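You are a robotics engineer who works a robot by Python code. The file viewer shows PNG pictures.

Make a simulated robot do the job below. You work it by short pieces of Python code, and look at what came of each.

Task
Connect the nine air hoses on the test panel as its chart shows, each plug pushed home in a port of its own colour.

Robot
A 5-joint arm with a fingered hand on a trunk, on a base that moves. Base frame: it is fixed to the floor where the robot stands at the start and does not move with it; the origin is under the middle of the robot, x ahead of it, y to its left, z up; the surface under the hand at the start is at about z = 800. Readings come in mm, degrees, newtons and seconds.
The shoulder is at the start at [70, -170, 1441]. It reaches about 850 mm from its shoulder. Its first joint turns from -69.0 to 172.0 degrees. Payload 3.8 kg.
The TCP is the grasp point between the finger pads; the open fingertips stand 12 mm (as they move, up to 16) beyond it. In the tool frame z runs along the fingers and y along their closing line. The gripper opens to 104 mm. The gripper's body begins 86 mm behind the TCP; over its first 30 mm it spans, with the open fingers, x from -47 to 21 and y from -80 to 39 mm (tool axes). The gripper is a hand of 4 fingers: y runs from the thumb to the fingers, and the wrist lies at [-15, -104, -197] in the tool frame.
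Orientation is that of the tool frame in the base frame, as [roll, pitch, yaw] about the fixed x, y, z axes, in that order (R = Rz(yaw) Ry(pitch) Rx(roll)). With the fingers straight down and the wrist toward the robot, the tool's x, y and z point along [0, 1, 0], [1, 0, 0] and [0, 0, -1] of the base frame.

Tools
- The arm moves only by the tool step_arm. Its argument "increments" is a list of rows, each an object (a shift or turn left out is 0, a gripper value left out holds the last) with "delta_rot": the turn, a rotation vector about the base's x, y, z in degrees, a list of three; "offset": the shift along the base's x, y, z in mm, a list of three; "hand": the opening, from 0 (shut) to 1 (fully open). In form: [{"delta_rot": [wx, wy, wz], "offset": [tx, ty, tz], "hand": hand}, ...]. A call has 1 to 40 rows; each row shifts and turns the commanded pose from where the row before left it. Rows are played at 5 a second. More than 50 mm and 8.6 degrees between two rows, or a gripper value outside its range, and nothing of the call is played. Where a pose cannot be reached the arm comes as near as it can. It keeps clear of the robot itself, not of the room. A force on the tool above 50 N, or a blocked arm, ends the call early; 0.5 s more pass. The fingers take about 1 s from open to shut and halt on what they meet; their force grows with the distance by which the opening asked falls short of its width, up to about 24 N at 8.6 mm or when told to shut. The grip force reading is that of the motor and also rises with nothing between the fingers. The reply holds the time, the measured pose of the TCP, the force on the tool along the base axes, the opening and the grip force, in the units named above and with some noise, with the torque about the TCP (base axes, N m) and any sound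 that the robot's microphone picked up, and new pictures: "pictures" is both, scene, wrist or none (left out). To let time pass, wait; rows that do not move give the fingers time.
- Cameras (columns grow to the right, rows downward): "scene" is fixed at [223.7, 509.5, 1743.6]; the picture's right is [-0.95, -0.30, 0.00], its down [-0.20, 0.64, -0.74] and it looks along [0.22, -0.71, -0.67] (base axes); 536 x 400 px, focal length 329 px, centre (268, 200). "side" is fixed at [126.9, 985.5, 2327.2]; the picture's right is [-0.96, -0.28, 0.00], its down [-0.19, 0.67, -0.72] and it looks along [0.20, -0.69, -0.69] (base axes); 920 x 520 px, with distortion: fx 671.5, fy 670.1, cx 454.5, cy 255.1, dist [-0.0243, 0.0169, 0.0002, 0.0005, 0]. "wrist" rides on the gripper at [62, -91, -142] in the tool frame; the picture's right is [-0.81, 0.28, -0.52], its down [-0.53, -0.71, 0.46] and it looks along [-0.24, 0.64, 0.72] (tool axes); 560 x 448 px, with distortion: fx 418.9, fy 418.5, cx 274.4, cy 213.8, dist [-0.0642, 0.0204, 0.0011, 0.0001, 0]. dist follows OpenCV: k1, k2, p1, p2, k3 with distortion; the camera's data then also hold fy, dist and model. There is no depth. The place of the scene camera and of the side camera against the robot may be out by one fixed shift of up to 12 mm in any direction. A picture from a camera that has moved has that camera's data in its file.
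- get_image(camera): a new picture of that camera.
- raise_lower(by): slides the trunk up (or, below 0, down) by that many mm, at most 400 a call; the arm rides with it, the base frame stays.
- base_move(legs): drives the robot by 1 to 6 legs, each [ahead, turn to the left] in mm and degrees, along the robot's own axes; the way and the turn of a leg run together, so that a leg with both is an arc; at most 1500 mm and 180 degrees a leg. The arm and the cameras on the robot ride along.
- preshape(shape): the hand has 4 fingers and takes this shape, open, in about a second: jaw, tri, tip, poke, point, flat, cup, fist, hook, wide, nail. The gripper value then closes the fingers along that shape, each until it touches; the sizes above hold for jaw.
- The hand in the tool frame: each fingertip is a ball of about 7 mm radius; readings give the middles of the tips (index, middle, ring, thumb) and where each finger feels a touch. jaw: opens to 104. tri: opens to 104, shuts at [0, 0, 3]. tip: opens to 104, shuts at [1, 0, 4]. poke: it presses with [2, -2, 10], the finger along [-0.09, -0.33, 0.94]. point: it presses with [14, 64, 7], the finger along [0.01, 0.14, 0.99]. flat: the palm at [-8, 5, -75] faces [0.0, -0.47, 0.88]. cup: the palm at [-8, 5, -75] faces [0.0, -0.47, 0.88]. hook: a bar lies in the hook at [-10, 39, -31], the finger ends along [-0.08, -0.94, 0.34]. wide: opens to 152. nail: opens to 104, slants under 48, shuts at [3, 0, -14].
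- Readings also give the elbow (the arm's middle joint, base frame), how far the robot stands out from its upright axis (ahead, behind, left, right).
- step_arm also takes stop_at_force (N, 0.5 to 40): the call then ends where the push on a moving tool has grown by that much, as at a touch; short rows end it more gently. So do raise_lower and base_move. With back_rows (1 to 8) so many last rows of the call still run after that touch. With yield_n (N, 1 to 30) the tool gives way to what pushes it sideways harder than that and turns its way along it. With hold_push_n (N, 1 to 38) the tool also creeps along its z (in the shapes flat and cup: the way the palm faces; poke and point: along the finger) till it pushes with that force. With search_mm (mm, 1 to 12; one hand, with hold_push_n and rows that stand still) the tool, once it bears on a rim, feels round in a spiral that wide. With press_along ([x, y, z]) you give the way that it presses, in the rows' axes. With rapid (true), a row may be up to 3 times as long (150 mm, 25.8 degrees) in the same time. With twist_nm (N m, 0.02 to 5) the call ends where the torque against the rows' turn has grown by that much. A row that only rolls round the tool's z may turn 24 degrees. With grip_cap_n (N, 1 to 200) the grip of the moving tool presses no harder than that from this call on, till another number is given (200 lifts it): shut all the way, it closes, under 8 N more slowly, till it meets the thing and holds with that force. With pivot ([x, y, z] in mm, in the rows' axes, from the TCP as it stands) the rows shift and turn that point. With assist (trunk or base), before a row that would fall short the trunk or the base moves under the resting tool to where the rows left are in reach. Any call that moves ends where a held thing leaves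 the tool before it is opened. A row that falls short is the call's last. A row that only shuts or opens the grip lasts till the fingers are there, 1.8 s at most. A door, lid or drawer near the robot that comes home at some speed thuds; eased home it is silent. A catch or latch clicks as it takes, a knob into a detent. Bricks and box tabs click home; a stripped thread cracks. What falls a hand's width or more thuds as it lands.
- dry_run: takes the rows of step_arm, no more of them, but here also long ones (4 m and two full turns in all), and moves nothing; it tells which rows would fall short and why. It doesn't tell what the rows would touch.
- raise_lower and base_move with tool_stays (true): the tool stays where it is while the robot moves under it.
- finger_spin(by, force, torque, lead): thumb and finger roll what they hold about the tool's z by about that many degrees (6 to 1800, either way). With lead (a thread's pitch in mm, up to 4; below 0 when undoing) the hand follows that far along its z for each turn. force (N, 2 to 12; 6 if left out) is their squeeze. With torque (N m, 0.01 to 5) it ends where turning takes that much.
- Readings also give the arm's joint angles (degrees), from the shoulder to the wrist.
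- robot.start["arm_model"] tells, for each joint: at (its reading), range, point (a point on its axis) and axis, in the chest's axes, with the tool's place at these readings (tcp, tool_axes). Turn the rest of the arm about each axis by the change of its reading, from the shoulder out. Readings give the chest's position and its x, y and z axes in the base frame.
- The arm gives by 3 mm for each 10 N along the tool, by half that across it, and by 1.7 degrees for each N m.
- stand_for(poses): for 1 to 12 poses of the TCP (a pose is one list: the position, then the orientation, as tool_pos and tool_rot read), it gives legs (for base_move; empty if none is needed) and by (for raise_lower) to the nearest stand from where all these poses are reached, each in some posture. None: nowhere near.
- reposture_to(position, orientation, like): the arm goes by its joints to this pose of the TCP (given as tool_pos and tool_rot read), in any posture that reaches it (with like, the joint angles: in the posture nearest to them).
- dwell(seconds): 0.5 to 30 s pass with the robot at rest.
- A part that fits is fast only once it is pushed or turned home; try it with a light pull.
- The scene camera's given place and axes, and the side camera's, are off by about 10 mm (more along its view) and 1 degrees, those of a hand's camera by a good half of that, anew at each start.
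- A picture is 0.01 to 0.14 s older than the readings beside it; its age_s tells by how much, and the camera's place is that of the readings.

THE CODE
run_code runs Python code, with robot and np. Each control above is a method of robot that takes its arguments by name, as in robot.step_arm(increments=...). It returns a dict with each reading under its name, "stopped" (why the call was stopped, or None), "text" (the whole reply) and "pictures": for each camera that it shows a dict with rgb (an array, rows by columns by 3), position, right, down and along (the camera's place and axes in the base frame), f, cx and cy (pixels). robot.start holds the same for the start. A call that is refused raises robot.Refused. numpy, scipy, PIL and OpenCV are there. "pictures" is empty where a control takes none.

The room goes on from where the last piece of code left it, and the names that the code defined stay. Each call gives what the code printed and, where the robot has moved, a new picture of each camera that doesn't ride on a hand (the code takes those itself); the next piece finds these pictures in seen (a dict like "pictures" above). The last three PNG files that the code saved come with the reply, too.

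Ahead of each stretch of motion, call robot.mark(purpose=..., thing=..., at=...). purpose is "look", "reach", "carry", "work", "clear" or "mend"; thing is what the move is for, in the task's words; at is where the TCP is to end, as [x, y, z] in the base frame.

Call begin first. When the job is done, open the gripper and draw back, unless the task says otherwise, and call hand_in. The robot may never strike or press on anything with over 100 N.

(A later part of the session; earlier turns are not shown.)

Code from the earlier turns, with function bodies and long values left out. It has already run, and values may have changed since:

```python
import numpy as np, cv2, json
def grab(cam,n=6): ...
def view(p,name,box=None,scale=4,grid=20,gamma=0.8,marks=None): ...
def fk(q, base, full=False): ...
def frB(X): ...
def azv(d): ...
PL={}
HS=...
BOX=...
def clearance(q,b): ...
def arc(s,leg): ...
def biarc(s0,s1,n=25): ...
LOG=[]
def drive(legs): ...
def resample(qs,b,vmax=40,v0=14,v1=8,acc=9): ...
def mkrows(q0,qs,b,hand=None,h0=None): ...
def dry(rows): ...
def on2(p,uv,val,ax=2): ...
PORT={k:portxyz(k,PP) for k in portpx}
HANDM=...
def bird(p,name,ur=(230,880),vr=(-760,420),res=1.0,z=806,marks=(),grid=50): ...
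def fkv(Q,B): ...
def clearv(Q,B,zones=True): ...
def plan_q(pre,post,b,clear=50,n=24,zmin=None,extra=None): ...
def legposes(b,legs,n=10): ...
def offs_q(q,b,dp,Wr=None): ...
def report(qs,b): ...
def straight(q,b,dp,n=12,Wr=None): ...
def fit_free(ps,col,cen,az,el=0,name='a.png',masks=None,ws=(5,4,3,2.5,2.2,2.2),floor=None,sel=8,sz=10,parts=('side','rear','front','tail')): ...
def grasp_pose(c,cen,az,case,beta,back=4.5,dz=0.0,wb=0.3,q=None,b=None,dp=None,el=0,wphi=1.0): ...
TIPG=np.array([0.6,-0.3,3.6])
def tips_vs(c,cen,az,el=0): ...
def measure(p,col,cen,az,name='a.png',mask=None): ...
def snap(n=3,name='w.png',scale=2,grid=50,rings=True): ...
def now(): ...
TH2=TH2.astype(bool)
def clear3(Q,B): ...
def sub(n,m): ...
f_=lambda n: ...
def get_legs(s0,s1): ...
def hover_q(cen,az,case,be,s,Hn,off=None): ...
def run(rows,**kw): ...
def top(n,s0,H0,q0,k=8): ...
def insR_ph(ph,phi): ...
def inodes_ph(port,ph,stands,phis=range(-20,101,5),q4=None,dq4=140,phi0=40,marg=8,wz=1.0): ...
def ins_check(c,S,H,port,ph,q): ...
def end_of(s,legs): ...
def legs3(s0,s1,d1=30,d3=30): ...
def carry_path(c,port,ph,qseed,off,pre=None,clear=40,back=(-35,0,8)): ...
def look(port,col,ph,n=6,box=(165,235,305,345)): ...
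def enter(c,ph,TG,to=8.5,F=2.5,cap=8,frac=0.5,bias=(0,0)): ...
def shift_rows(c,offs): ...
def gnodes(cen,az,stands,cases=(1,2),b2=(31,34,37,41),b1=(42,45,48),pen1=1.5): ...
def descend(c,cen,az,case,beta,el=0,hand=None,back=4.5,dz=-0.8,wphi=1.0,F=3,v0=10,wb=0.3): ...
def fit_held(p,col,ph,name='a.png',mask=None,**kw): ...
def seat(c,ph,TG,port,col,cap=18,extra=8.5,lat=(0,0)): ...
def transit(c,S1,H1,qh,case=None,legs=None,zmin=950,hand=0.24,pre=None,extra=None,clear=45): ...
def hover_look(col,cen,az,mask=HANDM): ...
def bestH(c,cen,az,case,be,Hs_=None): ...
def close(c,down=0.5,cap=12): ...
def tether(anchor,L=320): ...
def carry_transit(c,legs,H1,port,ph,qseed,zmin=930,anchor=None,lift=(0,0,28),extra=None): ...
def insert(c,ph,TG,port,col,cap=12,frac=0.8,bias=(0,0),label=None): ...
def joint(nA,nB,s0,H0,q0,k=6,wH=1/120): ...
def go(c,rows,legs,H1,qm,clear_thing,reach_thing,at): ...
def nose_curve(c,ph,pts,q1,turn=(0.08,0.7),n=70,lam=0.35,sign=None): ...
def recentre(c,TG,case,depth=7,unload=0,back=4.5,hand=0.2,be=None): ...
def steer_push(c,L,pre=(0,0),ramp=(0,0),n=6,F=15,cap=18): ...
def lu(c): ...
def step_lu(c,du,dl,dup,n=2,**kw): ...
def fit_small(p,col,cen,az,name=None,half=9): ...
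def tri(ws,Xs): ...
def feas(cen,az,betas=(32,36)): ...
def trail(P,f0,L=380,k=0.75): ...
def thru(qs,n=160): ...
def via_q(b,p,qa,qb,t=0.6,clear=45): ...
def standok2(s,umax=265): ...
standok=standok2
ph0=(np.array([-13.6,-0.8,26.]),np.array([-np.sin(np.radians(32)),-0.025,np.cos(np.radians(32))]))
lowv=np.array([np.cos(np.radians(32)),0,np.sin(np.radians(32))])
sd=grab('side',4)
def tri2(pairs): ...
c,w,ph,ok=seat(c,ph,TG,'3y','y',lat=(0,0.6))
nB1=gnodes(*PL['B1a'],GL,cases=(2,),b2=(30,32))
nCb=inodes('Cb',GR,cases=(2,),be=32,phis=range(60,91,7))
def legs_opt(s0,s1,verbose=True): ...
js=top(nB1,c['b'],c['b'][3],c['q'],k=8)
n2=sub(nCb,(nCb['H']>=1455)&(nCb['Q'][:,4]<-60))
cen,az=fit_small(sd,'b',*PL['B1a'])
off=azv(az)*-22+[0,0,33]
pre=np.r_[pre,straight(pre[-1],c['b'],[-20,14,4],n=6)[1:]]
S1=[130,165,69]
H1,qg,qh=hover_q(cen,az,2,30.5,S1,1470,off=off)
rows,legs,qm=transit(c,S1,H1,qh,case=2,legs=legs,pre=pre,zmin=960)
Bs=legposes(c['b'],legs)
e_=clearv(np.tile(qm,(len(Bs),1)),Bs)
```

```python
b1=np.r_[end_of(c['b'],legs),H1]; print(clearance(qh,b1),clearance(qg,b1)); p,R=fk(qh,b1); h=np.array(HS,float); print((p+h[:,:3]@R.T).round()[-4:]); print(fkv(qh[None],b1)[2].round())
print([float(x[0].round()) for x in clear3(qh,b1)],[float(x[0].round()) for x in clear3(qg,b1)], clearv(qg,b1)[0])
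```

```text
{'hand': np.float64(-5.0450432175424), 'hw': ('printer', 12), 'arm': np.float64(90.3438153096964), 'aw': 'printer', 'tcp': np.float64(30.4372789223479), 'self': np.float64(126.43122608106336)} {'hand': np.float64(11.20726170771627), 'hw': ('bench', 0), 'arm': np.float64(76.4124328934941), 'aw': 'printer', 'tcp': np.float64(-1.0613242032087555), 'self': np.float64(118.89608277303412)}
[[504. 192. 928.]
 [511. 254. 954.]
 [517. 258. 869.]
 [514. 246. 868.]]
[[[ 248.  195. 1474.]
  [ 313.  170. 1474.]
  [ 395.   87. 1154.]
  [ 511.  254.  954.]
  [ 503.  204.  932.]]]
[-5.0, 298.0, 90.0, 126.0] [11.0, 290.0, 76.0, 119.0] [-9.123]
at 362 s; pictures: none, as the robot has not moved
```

```python
off=azv(az)*2+[0,0,32]; H1,qg,qh=hover_q(cen,az,2,30.5,S1,1470,off=off); print(qh.round(),clearance(qh,b1))
c,w=go(c,rows,legs,H1,qm,'yellow plug in cylinder 3 upper port','blue hose plug for valve C UP',cen)
sd=grab('side',4); view(sd,'sd.png',(480,130,600,260),7,grid=10); view(w,'w.png',None,1.5,grid=50); print(bestH(c,cen,az,2,30.5))
```

```text
[ -17.   17.   66. -114.   92.] {'hand': np.float64(14.488211721971922), 'hw': ('printer', 12), 'arm': np.float64(100.94976576248484), 'aw': 'printer', 'tcp': np.float64(30.045489103998193), 'self': np.float64(120.33309707217293)}
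t 368.1 stopped: None | p [ 355.5 -549.8  957.7] q [ -38.    24.3  121.  -107.   -27.2] b [ 240.4 -210.3    9.  1463.1] | F [1.  0.3 0.1] w 27.3 g 0.0 | fk err [-1.8  0.1 -1.7] [-0.1  0.   0.2]
    {"joints allow a turn about the tool's z of": [0.0, 0.0]}
t 368.9 stopped: None | p [ 357.9 -548.8  969.7] q [ -38.    24.4  121.6 -107.6  -27.2] b [ 239.7 -208.5    9.  1470.2] | F [-0.2 -0.7  1.3] w 27.3 g 0.1 | fk err [ 0.6 -1.2  0.2] [0. 0. 0.]
t 375.3 stopped: None | p [477.9 102.9 970.1] q [ -37.9   24.5  121.6 -107.9  -26.8] b [ 124.   167.1   69.5 1470.4] | F [-0.9 -0.4 -0.3] w 27.3 g 0.1 | fk err [ 0.4  0.4 -0.4] [ 0.  -0.1  0.2]
(np.float64(1.2499999999999993), np.float64(1476.4), {'e': 0.0, 'beta': 29.6, 'phi': 0.2, 'yaw': -0.5}, array([ -10.,   17.,   49., -104.,   91.]))
at 375 s; pictures: scene, side, sd.png, w.png
```

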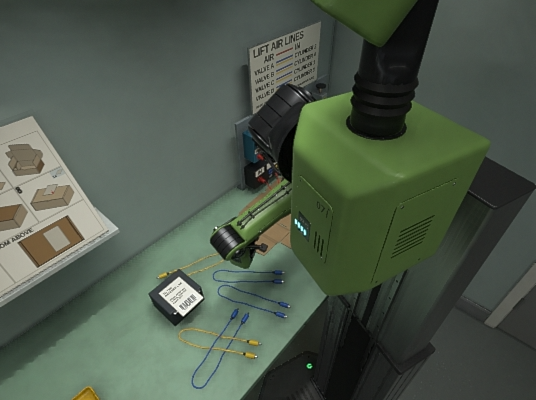

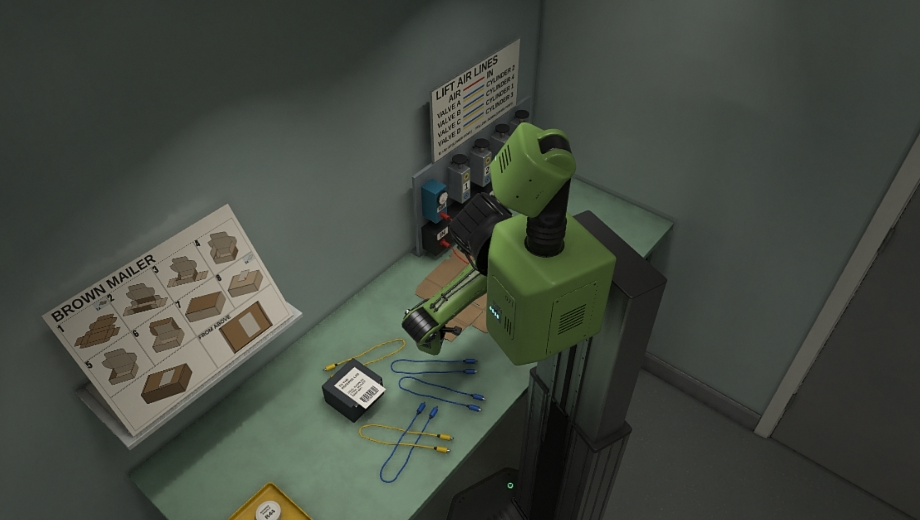

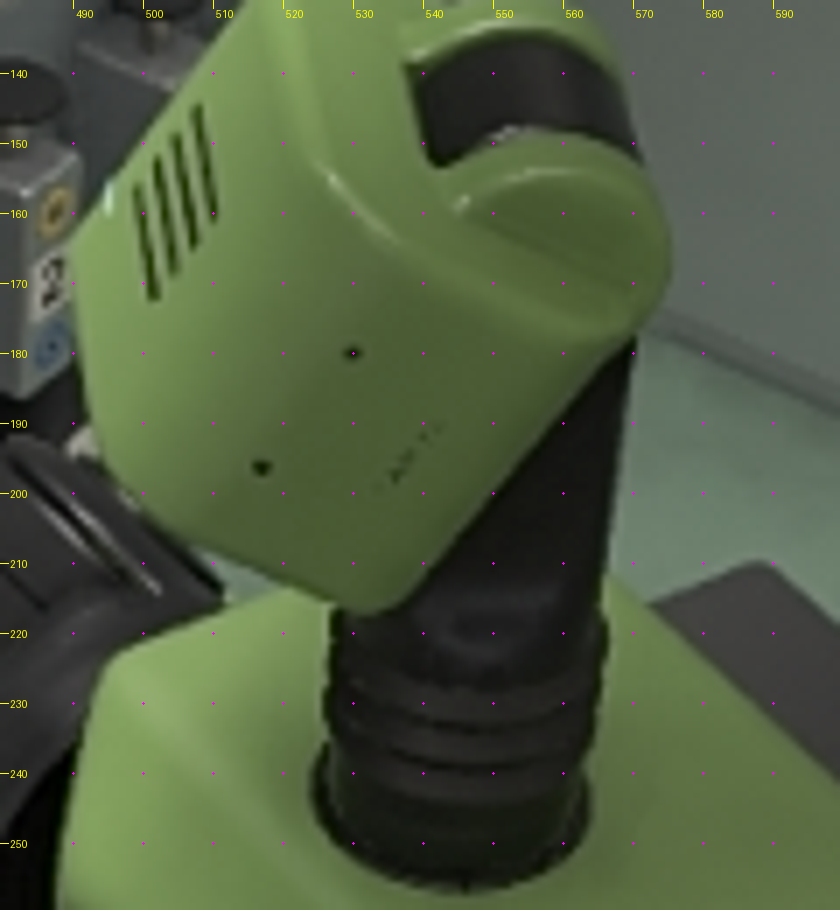

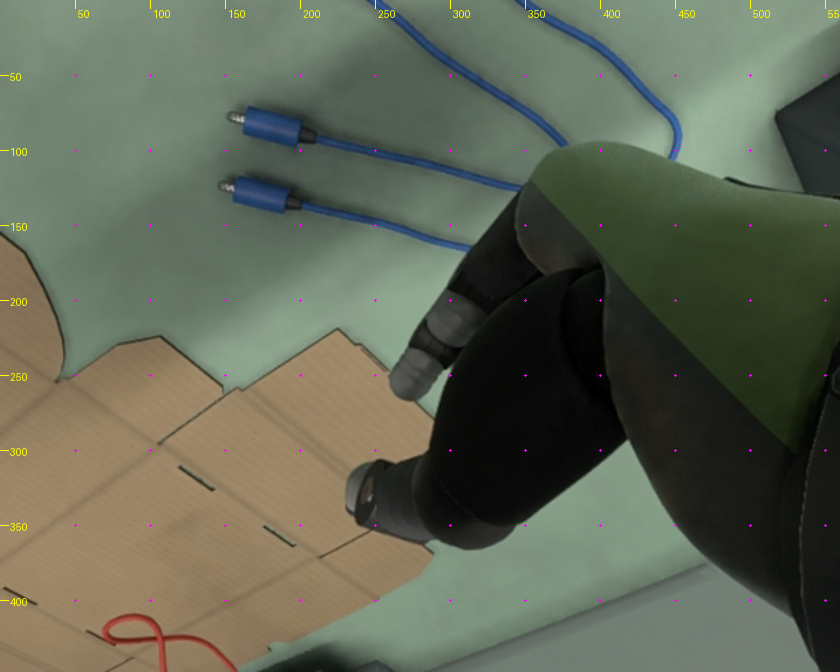

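```python
w0=w; cen,az=measure(w,'b',on2(w,(175,129),807.),az,mask=HANDM); print(cen,az)
print('printer corner',on2(w,(517,77),800.).round(),on2(w,(535,124),800.).round(),on2(w,(517,77),860.).round())
for a_ in (az-2,az,az+2):
    qg,info=grasp_pose(c,cen,a_,2,30.5,dz=-1,q=qg); print(round(a_,1),info,qg.round(),[float(x[0].round()) for x in clear3(qg,c['b'])])
print(bestH(c,cen,az,2,30.5))
```

```text
bench fit [ 430.5   49.3 -141.    -0.1] n 115 rms 0.42 {'front': -0.0, 'tside': 0.11, 'junc': -0.72, 'tend': -0.07, 'tbase': 0.1, 'side': -0.02, 'rear': -0.08}
[430.488  49.323 807.   ] -141.00391168975037
printer corner [547. 283. 800.] [593. 283. 800.] [514. 262. 860.]
-143.0 {'e': 0.0, 'beta': 27.5, 'phi': 0.6, 'yaw': -1.4} [  -9.   17.   47. -105.   90.] [5.0, 290.0, 64.0, 122.0]
-141.0 {'e': 0.0, 'beta': 29.8, 'phi': 0.2, 'yaw': -0.4} [ -12.   17.   52. -106.   91.] [9.0, 290.0, 73.0, 121.0]
-139.0 {'e': 0.0, 'beta': 31.7, 'phi': -0.4, 'yaw': 0.8} [ -14.   17.   56. -106.   92.] [10.0, 290.0, 81.0, 121.0]
(np.float64(0.4500000000000003), np.float64(1476.4), {'e': 0.0, 'beta': 30.2, 'phi': 0.1, 'yaw': -0.1}, array([ -11.,   17.,   50., -104.,   91.]))
at 375 s; pictures: a.png
```

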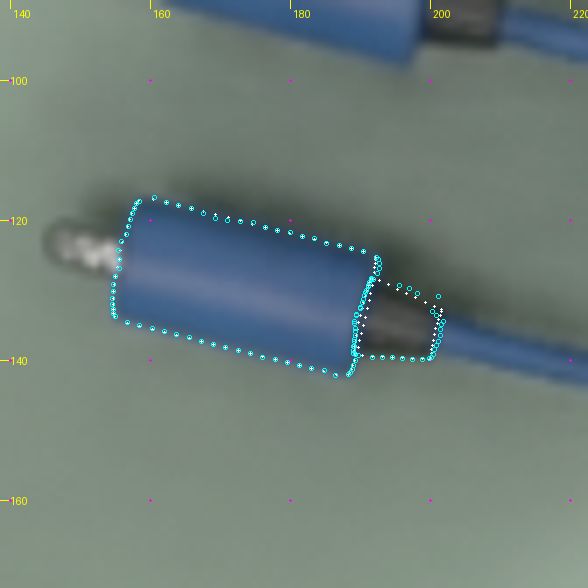

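```python
def to_hover(c,qh,pw=(1.3,1.0,1.5,1.0,0.9),n=120):
    t=np.linspace(0,1,n)[:,None]; return c['q']+(qh-c['q'])*t**np.array(pw)
azg=-140.5; off=azv(az)*-6+[0,0,32]
qg,info=grasp_pose(c,cen,azg,2,30.5,dz=1.5,q=qg,wb=0.3); qh=offs_q(qg,c['b'],off); qh[3]=max(qh[3],-113); print(info,qh.round(),fk(qh,c['b'])[0].round())
qs=resample(to_hover(c,qh),c['b'],vmax=44); report(qs,c['b']); assert clearv(qs,c['b'])[0].min()>5
r=run(mkrows(c['q'],qs,c['b'],0.21)); w=snap(name=None); c=now()
cc,aa,ee=fit_free([w0,w],'b',cen,az,masks=[HANDM,HANDM],ws=(4,3,2.5,2.2,2.2),floor=800.,sel=2); c2,a2=measure(w,'b',cc*[1,1,0]+[0,0,807],aa,name='b.png',mask=HANDM); view(w,'w.png',None,1.5,grid=50)
```

```text
{'e': 0.0, 'beta': 30.2, 'phi': 0.1, 'yaw': -0.2} [ -17.   18.   66. -113.   91.] [443.  60. 838.]
rows 21 env [129 128 125 120 115 110 105 101  98  92  83  73  64  54  45  37  24  12   7   6   7] self 125.0
  path [[476, 103, 970], [465, 104, 960], [456, 104, 938], [452, 102, 911], [450, 95, 883], [448, 81, 857], [445, 64, 841]] [443.  60. 838.]
t 379.9 stopped: None | p [444.3  60.7 838. ] q [ -16.9   18.2   66.  -113.    91. ] b [ 125.5  170.4   69.6 1469.6] | F [ 0.1  0.4 -0.7] w 21.9 g 0.1 | fk err [-0.4 -1.1  0.4] [ 0.1  0.  -0. ]
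    {"joints allow a turn about the tool's z of": [10.0, 0.0]}
rings ['Cb', 'Cy', 'Dy', '2b', '2y'] [ 0.19  0.1   0.37 -0.06 -0.08 -0.04] max res 3.9
free fit [ 430.6   49.3  807.7 -142.1    1.4   -0.1] n [115, 98] rms 0.53
bench fit [ 428.3   47.2 -130.8    0.3] n 60 rms 1.03 {'front': -0.29, 'tside': -1.43, 'tend': -1.35, 'side': 0.65, 'rear': -0.23}
at 380 s; pictures: scene, side, a.png, b.png, w.png
```

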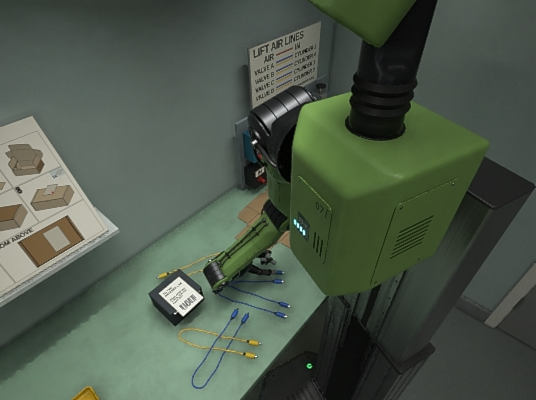

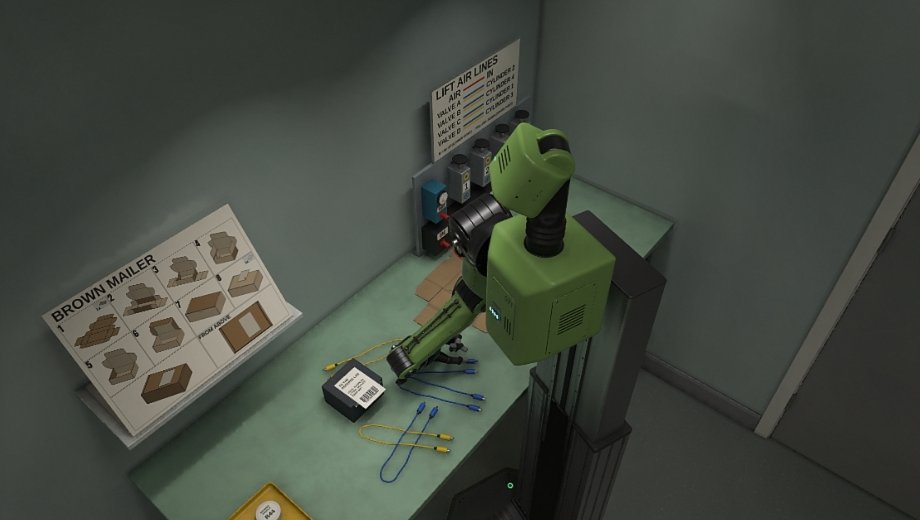

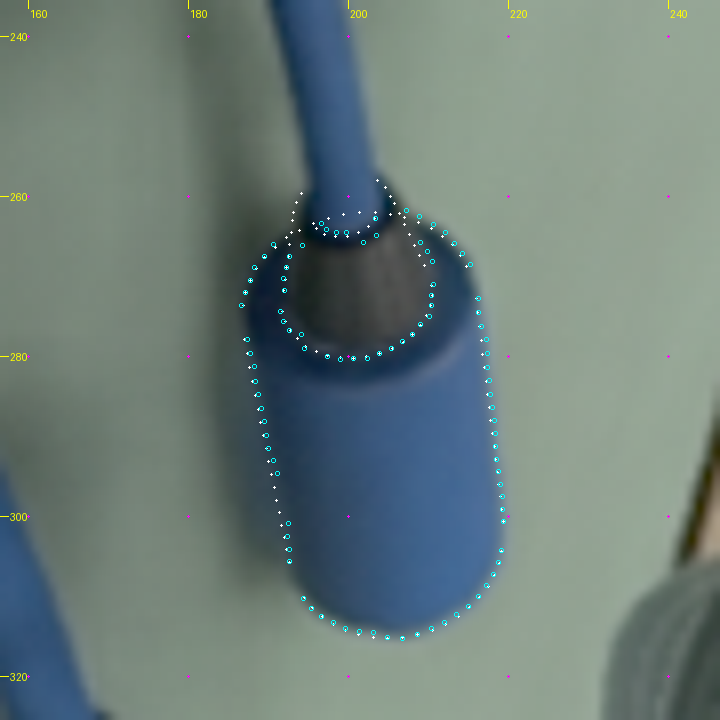

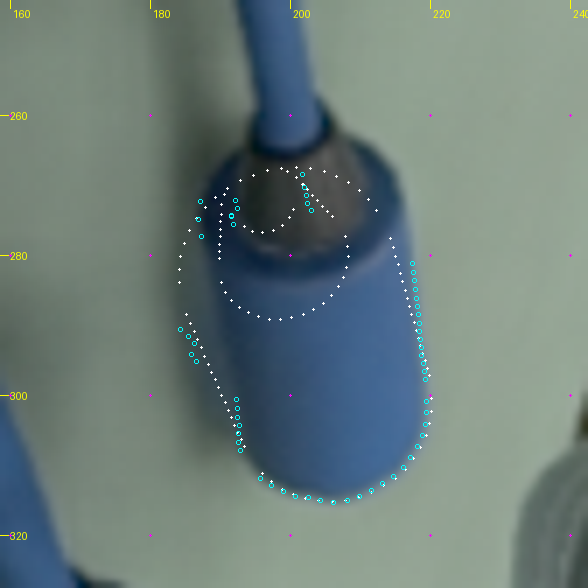

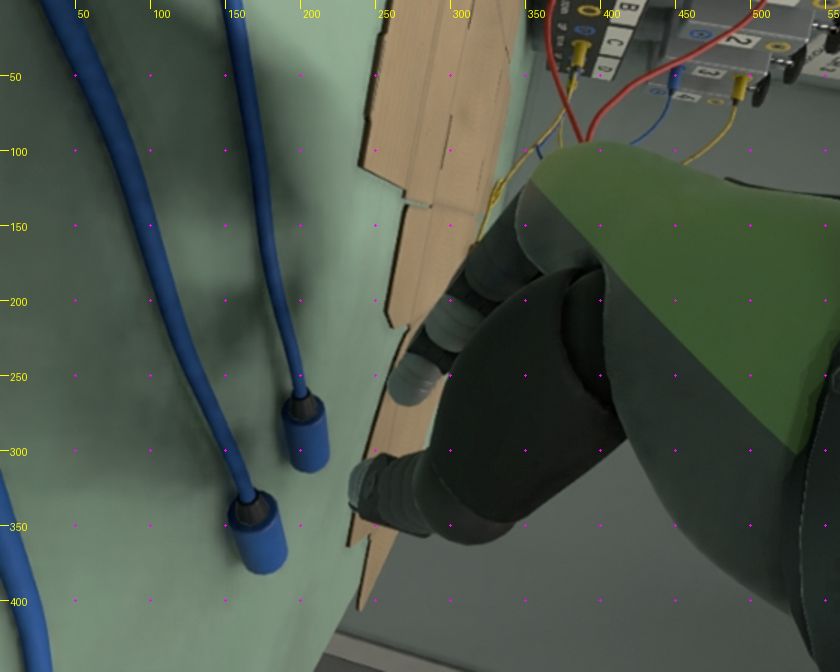

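```python
cen=np.array([cc[0],cc[1],807.]); az=-141.7
c,w=descend(c,cen,-140.5,2,30.3,hand=0.205,back=4.0,dz=-1.5,F=3.5); tips_vs(c,cen,az)
dn=0.7 if LOG[-1]['ft_force'][2]<2.5 else 0.4
c,w=close(c,down=dn,cap=12)
ph=fit_held(w,'b',ph0,mask=TH2,name='a.png'); ph=fit_held(w,'b',ph,mask=TH2,name='a.png')
```

```text
{'e': 0.0, 'beta': 30.2, 'phi': 0.0, 'yaw': -0.0} [7.0, 291.0, 73.0, 121.0]
t 382.2 stopped: stopped in row 7: the force on the tool changed by as much as was asked; the commanded pose now lies on the row's line, as far along as the tool got | p [436.3  53.7 807.6] q [ -12.3   16.8   53.2 -105.6   91.4] b [ 125.2  170.3   69.6 1469.6] | F [-0.5 -0.1  1.7] w 22.9 g 0.0 | fk err [-0.9 -1.9 -0.4] [0.  0.1 0. ]
    {'touch': [[2.6, 18.8, 11.4], None, None, [4.4, -21.3, 9.1]], "joints allow a turn about the tool's z of": [10.0, 0.0], 'stopped in row 7': "the force on the tool changed by as much as was asked; the commanded pose now lies on the row's line, as far along as the tool got"}
rings ['Cy', '2b', '2y'] [ 0.05 -0.48  0.4  -0.1  -0.16 -0.02] max res 0.7
tips against plug: along -4.6 side -0.4 up -1.1
t 383.7 stopped: None | p [436.4  51.7 810. ] q [ -12.5   16.9   53.3 -105.9   91.5] b [ 123.5  168.5   69.6 1469.9] | F [ 1.7 -1.3  5.1] w 7.2 g 12.4 | fk err [0.7 0.3 0.3] [ 0.1 -0.1 -0. ]
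    {'mean force': [1.17, -1.13, 5.52], 'touch': [[1.5, 10.3, 6.5], None, None, [-0.8, -6.2, 2.8]], "joints allow a turn about the tool's z of": [10.0, 0.0]}
   tips [1.5, 11.8, 4.2] [-0.5, -10.9, 3.0]
rings ['Cy'] [-0.01  0.02  0.41 -0.18 -0.04 -0.  ] max res 0.1
held n 56 rms 0.64 dr -0.1 | ahead 4.2 low -1.0 y 1.8 beta -35.0 yaw -1.8 nose [-15.3   0.9  24.8]
held n 57 rms 0.68 dr -0.1 | ahead 4.1 low -0.9 y 1.8 beta -34.2 yaw -1.9 nose [-14.9   0.8  25. ]
at 384 s; pictures: scene, side, a.png
```

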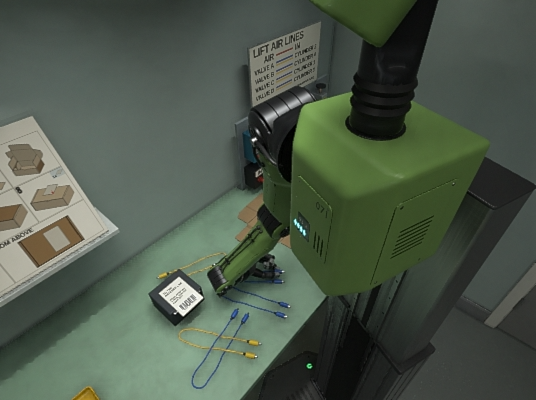

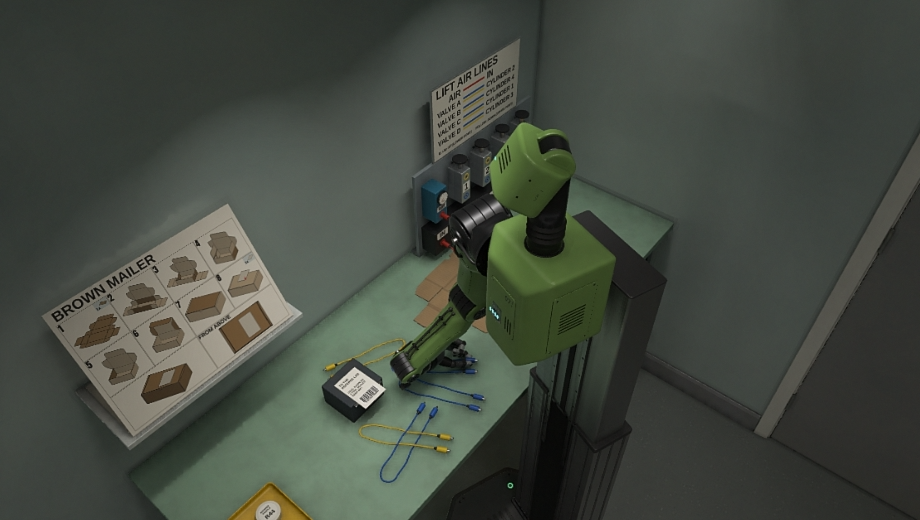

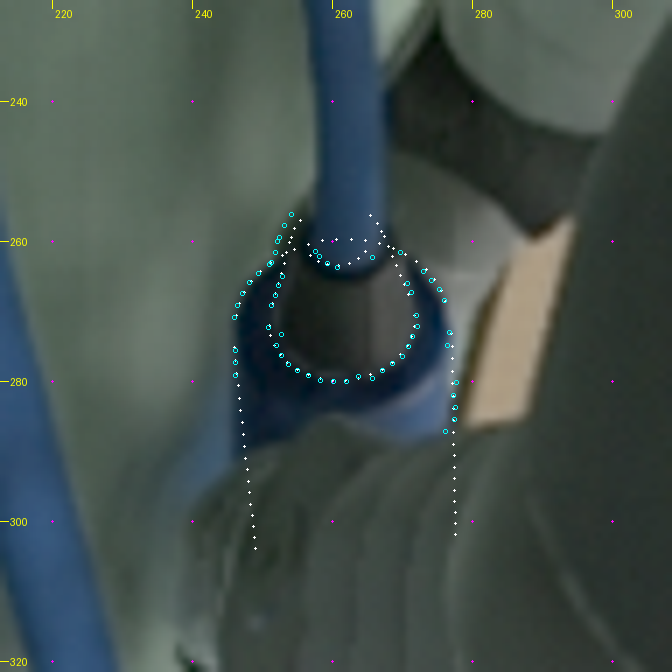

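```python
phB=(ph0[0]+[-1,0,-0.5],ph0[1])
GG=np.array([[u,v,p] for u in range(-50,76,25) for v in range(-275,-149,25) for p in range(25,51,5)],float)
n=inodes_ph('Cb',phB,GG,phis=range(65,86,5),q4=-90,dq4=50,phi0=72)
for j in np.argsort(n['cs']+abs(n['H']-1470)/150+n['S'][:,0]/200)[:12]: print(n['S'][j],n['H'][j],n['Q'][j].round(),n['x'][j],n['cs'][j].round(2),n['nv'][j].round(2),np.round(get_legs(c['b'],n['S'][j])).tolist())
for H in (1470,1440,1410): ins_check(c,[20,-215,38],H,'Cb',phB,[0,35,48,-22,-96])
```

```text
[  50. -250.   45.] 1468.0 [ -7.  39.  51. -23. -81.] 65 0.41 [ 0.05 -0.03  0.03  0.45  0.86  0.22] [[-375.0, 24.0], [-55.0, -49.0]]
[   0. -275.   45.] 1436.0 [  4.  39.  46. -30. -91.] 70 0.45 [ 0.03 -0.04  0.05  0.56  0.77  0.29] [[-308.0, 18.0], [-160.0, -43.0]]
[   0. -275.   50.] 1444.0 [ -1.  41.  44. -27. -83.] 70 0.52 [ 0.03 -0.03  0.05  0.49  0.85  0.2 ] [[-268.0, 18.0], [-199.0, -38.0]]
[  25. -250.   50.] 1444.0 [-10.  43.  51. -27. -77.] 70 0.4 [-0.05  0.03 -0.05 -0.42 -0.9  -0.11] [[-264.0, 22.0], [-173.0, -42.0]]
[  25. -225.   35.] 1436.0 [   7.   35.   49.  -29. -101.] 70 0.37 [ 0.02 -0.05  0.04  0.63  0.66  0.4 ] [[-324.0, 20.0], [-90.0, -55.0]]
[  25. -250.   45.] 1436.0 [ -5.  41.  54. -31. -85.] 70 0.37 [-0.04  0.04 -0.05 -0.5  -0.84 -0.21] [[-299.0, 22.0], [-139.0, -47.0]]
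[  50. -200.   35.] 1452.0 [  3.  36.  49. -25. -99.] 70 0.37 [ 0.03 -0.05  0.04  0.61  0.71  0.36] [[-338.0, 22.0], [-43.0, -57.0]]
[  50. -200.   40.] 1452.0 [ -4.  39.  50. -24. -90.] 70 0.37 [ 0.04 -0.04  0.04  0.53  0.81  0.25] [[-306.0, 24.0], [-76.0, -54.0]]
[   0. -250.   35.] 1420.0 [  13.   34.   47.  -32. -105.] 70 0.43 [ 0.01 -0.06  0.05  0.66  0.61  0.44] [[-338.0, 16.0], [-106.0, -51.0]]
[   0. -275.   40.] 1412.0 [  6.  37.  54. -36. -97.] 70 0.39 [ 0.02 -0.05  0.05  0.61  0.71  0.36] [[-335.0, 18.0], [-134.0, -48.0]]
[   0. -225.   45.] 1420.0 [  0.  42.  46. -30. -91.] 75 0.45 [ 0.02 -0.04  0.06  0.56  0.8   0.23] [[-280.0, 14.0], [-138.0, -39.0]]
[  50. -250.   30.] 1452.0 [   9.   29.   53.  -29. -105.] 65 0.41 [ 0.03 -0.06  0.03  0.65  0.59  0.48] [[-375.0, 26.0], [-59.0, -66.0]]
1470 [  2.  35.  44. -20. -94.] [  14.   34.   27.  -14. -102.] [  23.   33.   13.   -8. -108.] e 0.0 8.23 phi 67.4 69.8 dir [ 0. -0.] [-0.  0.] [ 0.2 -0.2] clear [32.0, 24.0, 125.0, 204.0]
1440 [ -4.  38.  56. -29. -92.] [  5.  37.  45. -25. -98.] [  12.   36.   36.  -22. -103.] e 0.0 0.0 phi 69.4 71.8 dir [ 0. -0.] [-0.  0.] [-0.  0.] clear [26.0, 22.0, 117.0, 205.0]
1410 [ -7.  41.  65. -36. -90.] [  1.  39.  56. -34. -96.] [   6.   39.   49.  -32. -100.] e 0.01 0.0 phi 71.8 74.1 dir [ 0. -0.] [-0.   0.1] [-0.  0.] clear [26.0, 21.0, 117.0, 213.0]
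at 384 s; pictures: none, as the robot has not moved
```

```python
legs=[(-440,0),(75,-45)]; s1=end_of(c['b'],legs); print(s1.round())
for H in (1400,1385,1370): ins_check(c,s1,H,'Cb',phB,[10,30,60,-36,-114])
for qm in ([-55,74,132,-108,-16],[-55,74,132,-108,-40],[-58,70,134,-108,-30],[-50,70,134,-105,-30]):
    qm=np.array(qm,float); Bs=legposes(c['b'],legs); P,R,_=fkv(np.tile(qm,(len(Bs),1)),Bs); env,slf,_,_=clearv(np.tile(qm,(len(Bs),1)),Bs)
    T,a_=trail(np.r_[[c['pt']],P,[P[-1]-[0,0,85]],[[540,-400,930]],[PORT['Cb']-[30,0,0]]],[407,79],L=400)
    print(qm,P[0].round(),P[-1].round(),'nose',(R[0]@phB[1]).round(1),'low',(R[0]@lowv).round(1),'clear',env.min().round(),slf.min().round(),'free',T[-1].round(),round(a_),'red gap',np.linalg.norm(T-[612,-235],axis=1).min().round(),'Y1 gap',np.linalg.norm(T-[497,-390],axis=1).min().round())
```

```text
[  20. -190.   25.]
1400 [   8.   31.   62.  -37. -112.] [  15.   30.   51.  -34. -116.] [  21.   29.   43.  -30. -119.] e 0.0 0.0 phi 72.0 72.6 dir [ 0. -0.] [-0.  0.] [-0.  0.] clear [26.0, 22.0, 120.0, 184.0]
1385 [   7.   32.   66.  -41. -112.] [  14.   31.   56.  -37. -116.] [  19.   30.   49.  -35. -118.] e 0.0 0.0 phi 72.9 73.4 dir [ 0. -0.] [-0.  0.] [-0.  0.] clear [26.0, 22.0, 121.0, 185.0]
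1370 [   6.   33.   69.  -44. -111.] [  13.   31.   60.  -41. -116.] [  17.   31.   54.  -38. -118.] e 0.0 0.0 phi 73.8 74.3 dir [ 0. -0.] [-0.  0.] [-0.  0.] clear [26.0, 21.0, 121.0, 187.0]
[ -55.   74.  132. -108.  -16.] [ 687.  129. 1148.] [ 390. -617. 1148.] nose [ 1.  -0.   0.3] low [ 0.  -1.  -0.2] clear 153.0 193.0 free [ 463. -492.] 60 red gap 65.0 Y1 gap 11.0
[ -55.   74.  132. -108.  -40.] [ 695.  140. 1156.] [ 404. -615. 1156.] nose [1.  0.2 0.1] low [ 0.2 -1.   0.1] clear 143.0 193.0 free [ 472. -494.] 60 red gap 57.0 Y1 gap 20.0
[ -58.   70.  134. -108.  -30.] [ 663.  108. 1135.] [ 359. -615. 1135.] nose [1.  0.1 0.1] low [ 0.1 -1.  -0. ] clear 162.0 177.0 free [ 439. -482.] 59 red gap 88.0 Y1 gap 13.0
[ -50.   70.  134. -105.  -30.] [ 679.  160. 1139.] [ 406. -589. 1139.] nose [1.  0.1 0.2] low [ 0.1 -1.  -0.2] clear 150.0 185.0 free [ 473. -452.] 64 red gap 77.0 Y1 gap 2.0
at 384 s; pictures: none, as the robot has not moved
```

```python
def sim_carry(c,qm,legs,f0,port,L=400):
    Bs=np.array([np.r_[arc(end_of(c['b'],legs[:i]),(l[0]*t,l[1]*t)),c['b'][3]] for i,l in enumerate(legs) for t in np.linspace(0,1,12)])
    P=fkv(np.tile(qm,(len(Bs),1)),Bs)[0]; T,a_=trail(np.r_[[c['pt']],P],f0,L=L); return Bs,P,T,a_
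for qm in ([-58,62,134,-108,-30],[-58,68,135,-108,-30]):
  for legs in ([(-430,-13),(0,-32),(100,0)],[(-420,-20),(-20,-25),(120,0)],[(-470,-22),(60,-23)],[(-480,-25),(110,-20)],[(-440,-40),(140,-5)],[(-480,-42),(170,-3)]):
    Bs,P,T,a_=sim_carry(c,np.array(qm,float),legs,[407,79],'Cb')
    print(qm[1],legs,Bs[-1].round(),'hand',P[0].round(),P[-1].round(),'min u',P[:,0].min().round(),'free',T[-1].round(),round(a_),'red',np.linalg.norm(T-[612,-235],axis=1).min().round(),'Y1',np.linalg.norm(T-[497,-390],axis=1).min().round(),standok(Bs[:,:3]).all())
```

```text
62 [(-430, -13), (0, -32), (100, 0)] [  20. -172.   25. 1470.] hand [ 629.   77. 1110.] [ 313. -595. 1110.] min u 222.0 free [ 331. -501.] 51 red 137.0 Y1 84.0 True
62 [(-420, -20), (-20, -25), (120, 0)] [   5. -154.   25. 1470.] hand [ 629.   77. 1110.] [ 298. -576. 1110.] min u 189.0 free [ 304. -495.] 49 red 143.0 Y1 100.0 True
62 [(-470, -22), (60, -23)] [ -72. -195.   25. 1470.] hand [ 629.   77. 1110.] [ 221. -617. 1110.] min u 221.0 free [ 325. -477.] 54 red 143.0 Y1 101.0 True
62 [(-480, -25), (110, -20)] [ -45. -169.   25. 1470.] hand [ 629.   77. 1110.] [ 248. -592. 1110.] min u 248.0 free [ 340. -445.] 58 red 144.0 Y1 104.0 True
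62 [(-440, -40), (140, -5)] [ -31.  -96.   25. 1470.] hand [ 629.   77. 1110.] [ 261. -518. 1110.] min u 172.0 free [ 296. -433.] 45 red 153.0 Y1 126.0 True
62 [(-480, -42), (170, -3)] [ -34. -109.   25. 1470.] hand [ 629.   77. 1110.] [ 258. -531. 1110.] min u 127.0 free [ 257. -473.] 42 red 152.0 Y1 124.0 True
68 [(-430, -13), (0, -32), (100, 0)] [  20. -172.   25. 1470.] hand [ 651.  103. 1129.] [ 347. -592. 1129.] min u 256.0 free [ 354. -507.] 53 red 114.0 Y1 64.0 True
68 [(-420, -20), (-20, -25), (120, 0)] [   5. -154.   25. 1470.] hand [ 651.  103. 1129.] [ 332. -573. 1129.] min u 223.0 free [ 327. -501.] 50 red 118.0 Y1 80.0 True
68 [(-470, -22), (60, -23)] [ -72. -195.   25. 1470.] hand [ 651.  103. 1129.] [ 255. -614. 1129.] min u 255.0 free [ 347. -482.] 55 red 118.0 Y1 81.0 True
68 [(-480, -25), (110, -20)] [ -45. -169.   25. 1470.] hand [ 651.  103. 1129.] [ 282. -589. 1129.] min u 282.0 free [ 362. -449.] 60 red 119.0 Y1 85.0 True
68 [(-440, -40), (140, -5)] [ -31.  -96.   25. 1470.] hand [ 651.  103. 1129.] [ 296. -515. 1129.] min u 206.0 free [ 320. -436.] 45 red 126.0 Y1 104.0 True
68 [(-480, -42), (170, -3)] [ -34. -109.   25. 1470.] hand [ 651.  103. 1129.] [ 293. -528. 1129.] min u 162.0 free [ 279. -479.] 42 red 125.0 Y1 103.0 True
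at 384 s; pictures: none, as the robot has not moved
```

```python
BOX['printer']=([530,278,800],[660,402,868])
legs=[(-440,-13),(0,-32),(100,0)]; qm=np.array([-57,66,134,-108,-30.]); b=c['b']
pre=straight(c['q'],b,(-3,-4,14),n=5); print(pre[-1].round())
path=np.r_[pre,plan_q([pre[-1],pre[-1]+[-5,4,14,-2,-4]],[qm],b,clear=50)]; qs=resample(path,b,vmax=45,v0=7,v1=14,acc=8); report(qs,b); p,R,_=fkv(qs,b)
for i in range(0,len(qs),3): print(qs[i].round(),p[i].round(),'nose',(R[i]@phB[1]).round(1),'low',(R[i]@lowv).round(1))
rows=mkrows(c['q'],qs,b); print(dry(rows),qs[:,3].min())
s1=end_of(b,legs); print(s1); 
for H in (1400,1385): ins_check(c,s1,H,'Cb',phB,[10,30,60,-36,-114])
```

```text
[ -16.   17.   60. -110.   92.]
rows 26 env [ -7   0   9  18  27  38  54  70  85  99 115 130 146 157 163 171 179 188 196 200 202 201 196 193 191 190] self 121.0
  path [[435, 51, 813], [457, 50, 838], [502, 51, 876], [538, 54, 919], [569, 60, 964], [596, 68, 1011], [620, 77, 1058], [639, 87, 1099], [648, 96, 1120]] [ 649.   98. 1123.]
[ -13.   17.   55. -107.   92.] [435.  51. 813.] nose [-0.8 -0.6  0. ] low [-0. -0. -1.]
[ -19.   20.   68. -110.   85.] [457.  50. 838.] nose [-0.7 -0.7  0. ] low [-0.1  0.  -1. ]
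[ -25.   26.   82. -109.   66.] [502.  51. 876.] nose [-0.5 -0.9  0.1] low [-0.3  0.1 -1. ]
[ -30.   31.   95. -108.   46.] [538.  54. 919.] nose [-0.1 -1.   0.1] low [-0.5 -0.  -0.9]
[ -35.   37.  106. -108.   28.] [569.  60. 964.] nose [ 0.2 -1.   0.1] low [-0.6 -0.2 -0.8]
[ -41.   44.  116. -107.   11.] [ 596.   68. 1011.] nose [ 0.6 -0.8  0.1] low [-0.5 -0.5 -0.7]
[ -46.   52.  124. -107.   -5.] [ 620.   77. 1058.] nose [ 0.8 -0.5  0.2] low [-0.4 -0.8 -0.5]
[ -52.   60.  130. -108.  -19.] [ 639.   87. 1099.] nose [ 1.  -0.2  0.2] low [-0.2 -1.  -0.3]
[ -56.   65.  134. -108.  -29.] [ 648.   96. 1120.] nose [1.  0.  0.1] low [ 0.  -1.  -0.1]
every row is in reach -110.03207680626565
[  15.684 -181.339   24.578]
1400 [   9.   31.   59.  -36. -113.] [  17.   30.   48.  -32. -117.] [  22.   29.   40.  -28. -120.] e 0.0 0.0 phi 72.9 73.3 dir [ 0. -0.] [-0.  0.] [-0.  0.] clear [26.0, 22.0, 123.0, 188.0]
1385 [   8.   32.   64.  -40. -112.] [  15.   31.   53.  -36. -117.] [  20.   30.   46.  -33. -120.] e 0.0 0.0 phi 73.8 74.2 dir [ 0. -0.] [-0.  0.] [-0.  0.] clear [26.0, 21.0, 124.0, 188.0]
at 384 s; pictures: scene, side
```

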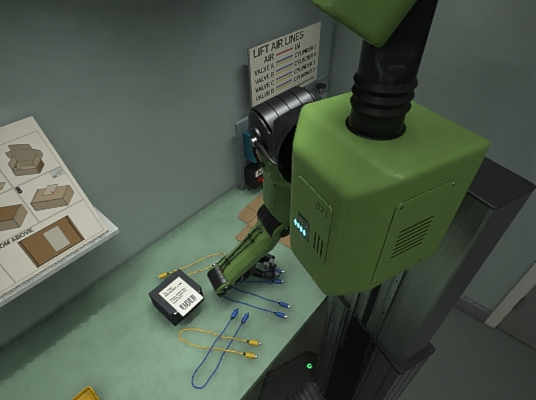

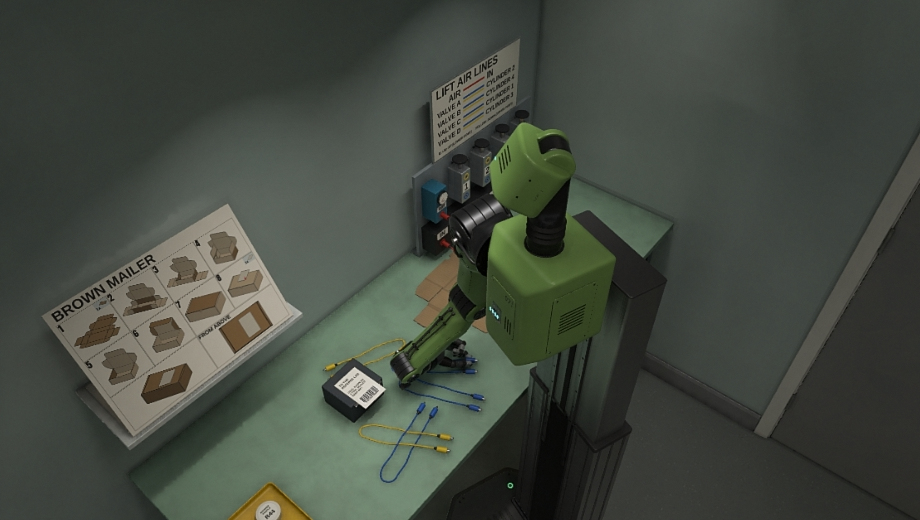

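```python
def low_of(ph):
    d=ph[1]; lo=np.array([d[2],0,-d[0]]); lo/=np.linalg.norm(lo); return float((ph[0]-TIPG)@lo)
def qfit(col,ph):
    w=snap(n=1,name=None,rings=False); ph=fit_held(w,col,ph,mask=TH2,name=None,ygrip=-0.5); return w,ph
robot.mark(purpose='carry',thing='blue hose plug to valve C UP',at=list(frB(PORT['Cb']-[30,0,0])))
r=run(rows,grip_cap_n=12); assert r['stopped'] is None
w1,ph=qfit('b',phB)
if low_of(ph)<0.6:
    r=drive(legs); w,ph=qfit('b',ph)
print(low_of(ph))
```

```text
t 389.5 stopped: None | p [ 650.3   99.4 1121.4] q [ -55.6   64.8  133.6 -108.6  -31.6] b [ 124.3  169.5   69.6 1469.7] | F [-0.8  0.3 -0.6] w 5.6 g 5.6 | fk err [ 0.6 -0.3 -0.5] [-0.   0.   0.2]
    {'touch': [[1.6, 6.7, 4.7], None, None, [-0.3, -6.3, 2.2]], "joints allow a turn about the tool's z of": [0.0, 0.0]}
held n 59 rms 0.72 dr -0.2 | ahead 2.1 low -0.8 y -0.5 beta -29.5 yaw -2.1 nose [-12.   -1.4  24.4]
t 395.3 stopped: None | p [ 332.9 -606.6 1122.5] q [ -55.5   64.7  133.7 -108.8  -31.7] b [  13.5 -182.6   24.2 1471.7] | F [-0.2 -0.4  0.6] w 5.6 g 5.6 | fk err [ 0.5 -1.3 -1.8] [ 0.  -0.1 -0. ]
    {'touch': [[0.9, 6.9, 4.4], None, None, [-0.1, -6.6, 3.9]]}
held n 57 rms 0.75 dr -0.2 | ahead 1.9 low -0.9 y -0.5 beta -26.1 yaw -2.1 nose [-10.7  -1.4  25. ]
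-0.76338077993673
at 395 s; pictures: scene, side
```

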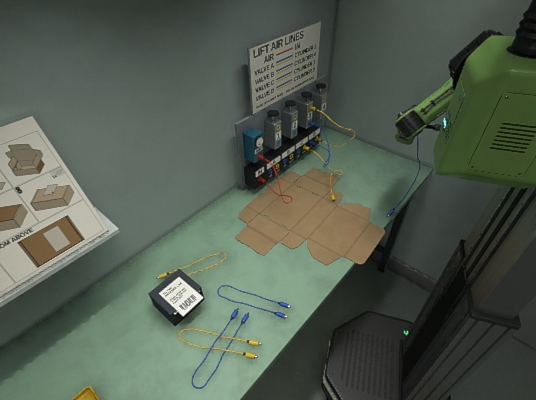

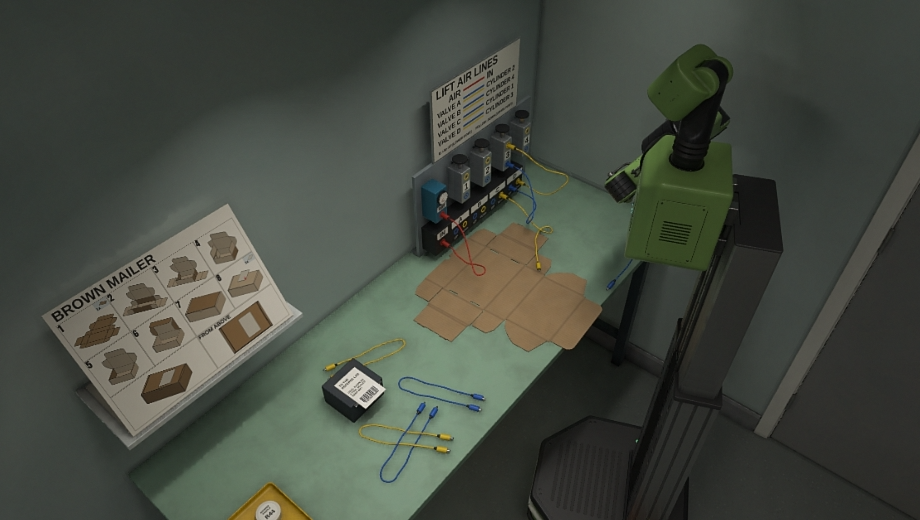

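```python
w=snap(n=3,name=None); c=now(); sd=grab('side',3); sc=grab('scene',3); view(w,'w.png',None,1.5,grid=50); bird(sd,'b.png',(230,870),(-860,-200),0.65); view(sd,'sd.png',(480,130,620,300),5,grid=10)
print(on2(sd,(611,286),807.), c['b'])
ph=fit_held(w,'b',ph,mask=TH2,name=None,ygrip=-0.5)
for H in (1410,1395,1380): ins_check(c,c['b'],H,'Cb',ph,[10,30,60,-36,-114])
```

```text
rings ['4y'] [ 0.1   0.17  0.13 -0.   -0.03  0.05] max res 0.0
[ 270.181 -457.885  807.   ] [  13.513 -182.552   24.188 1471.7  ]
held n 55 rms 0.59 dr -0.2 | ahead 2.1 low -0.9 y -0.5 beta -26.3 yaw -2.2 nose [-10.8  -1.4  25.1]
1410 [   9.   31.   56.  -30. -119.] [  18.   29.   44.  -26. -124.] [  24.   29.   34.  -21. -128.] e 0.01 0.0 phi 76.0 76.9 dir [ 0. -0.] [-0.  0.] [-0.  0.] clear [26.0, 15.0, 121.0, 187.0]
1395 [   8.   32.   60.  -34. -119.] [  16.   30.   50.  -30. -123.] [  21.   30.   42.  -27. -127.] e 0.01 0.0 phi 76.8 77.7 dir [ 0. -0.] [-0.  0.] [-0.  0.] clear [26.0, 14.0, 121.0, 186.0]
1380 [   6.   32.   65.  -37. -118.] [  14.   31.   55.  -34. -123.] [  19.   30.   48.  -31. -126.] e 0.01 0.0 phi 77.7 78.5 dir [ 0. -0.] [-0.1  0. ] [-0.  0.] clear [26.0, 14.0, 121.0, 187.0]
at 396 s; pictures: w.png, b.png, sd.png
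```

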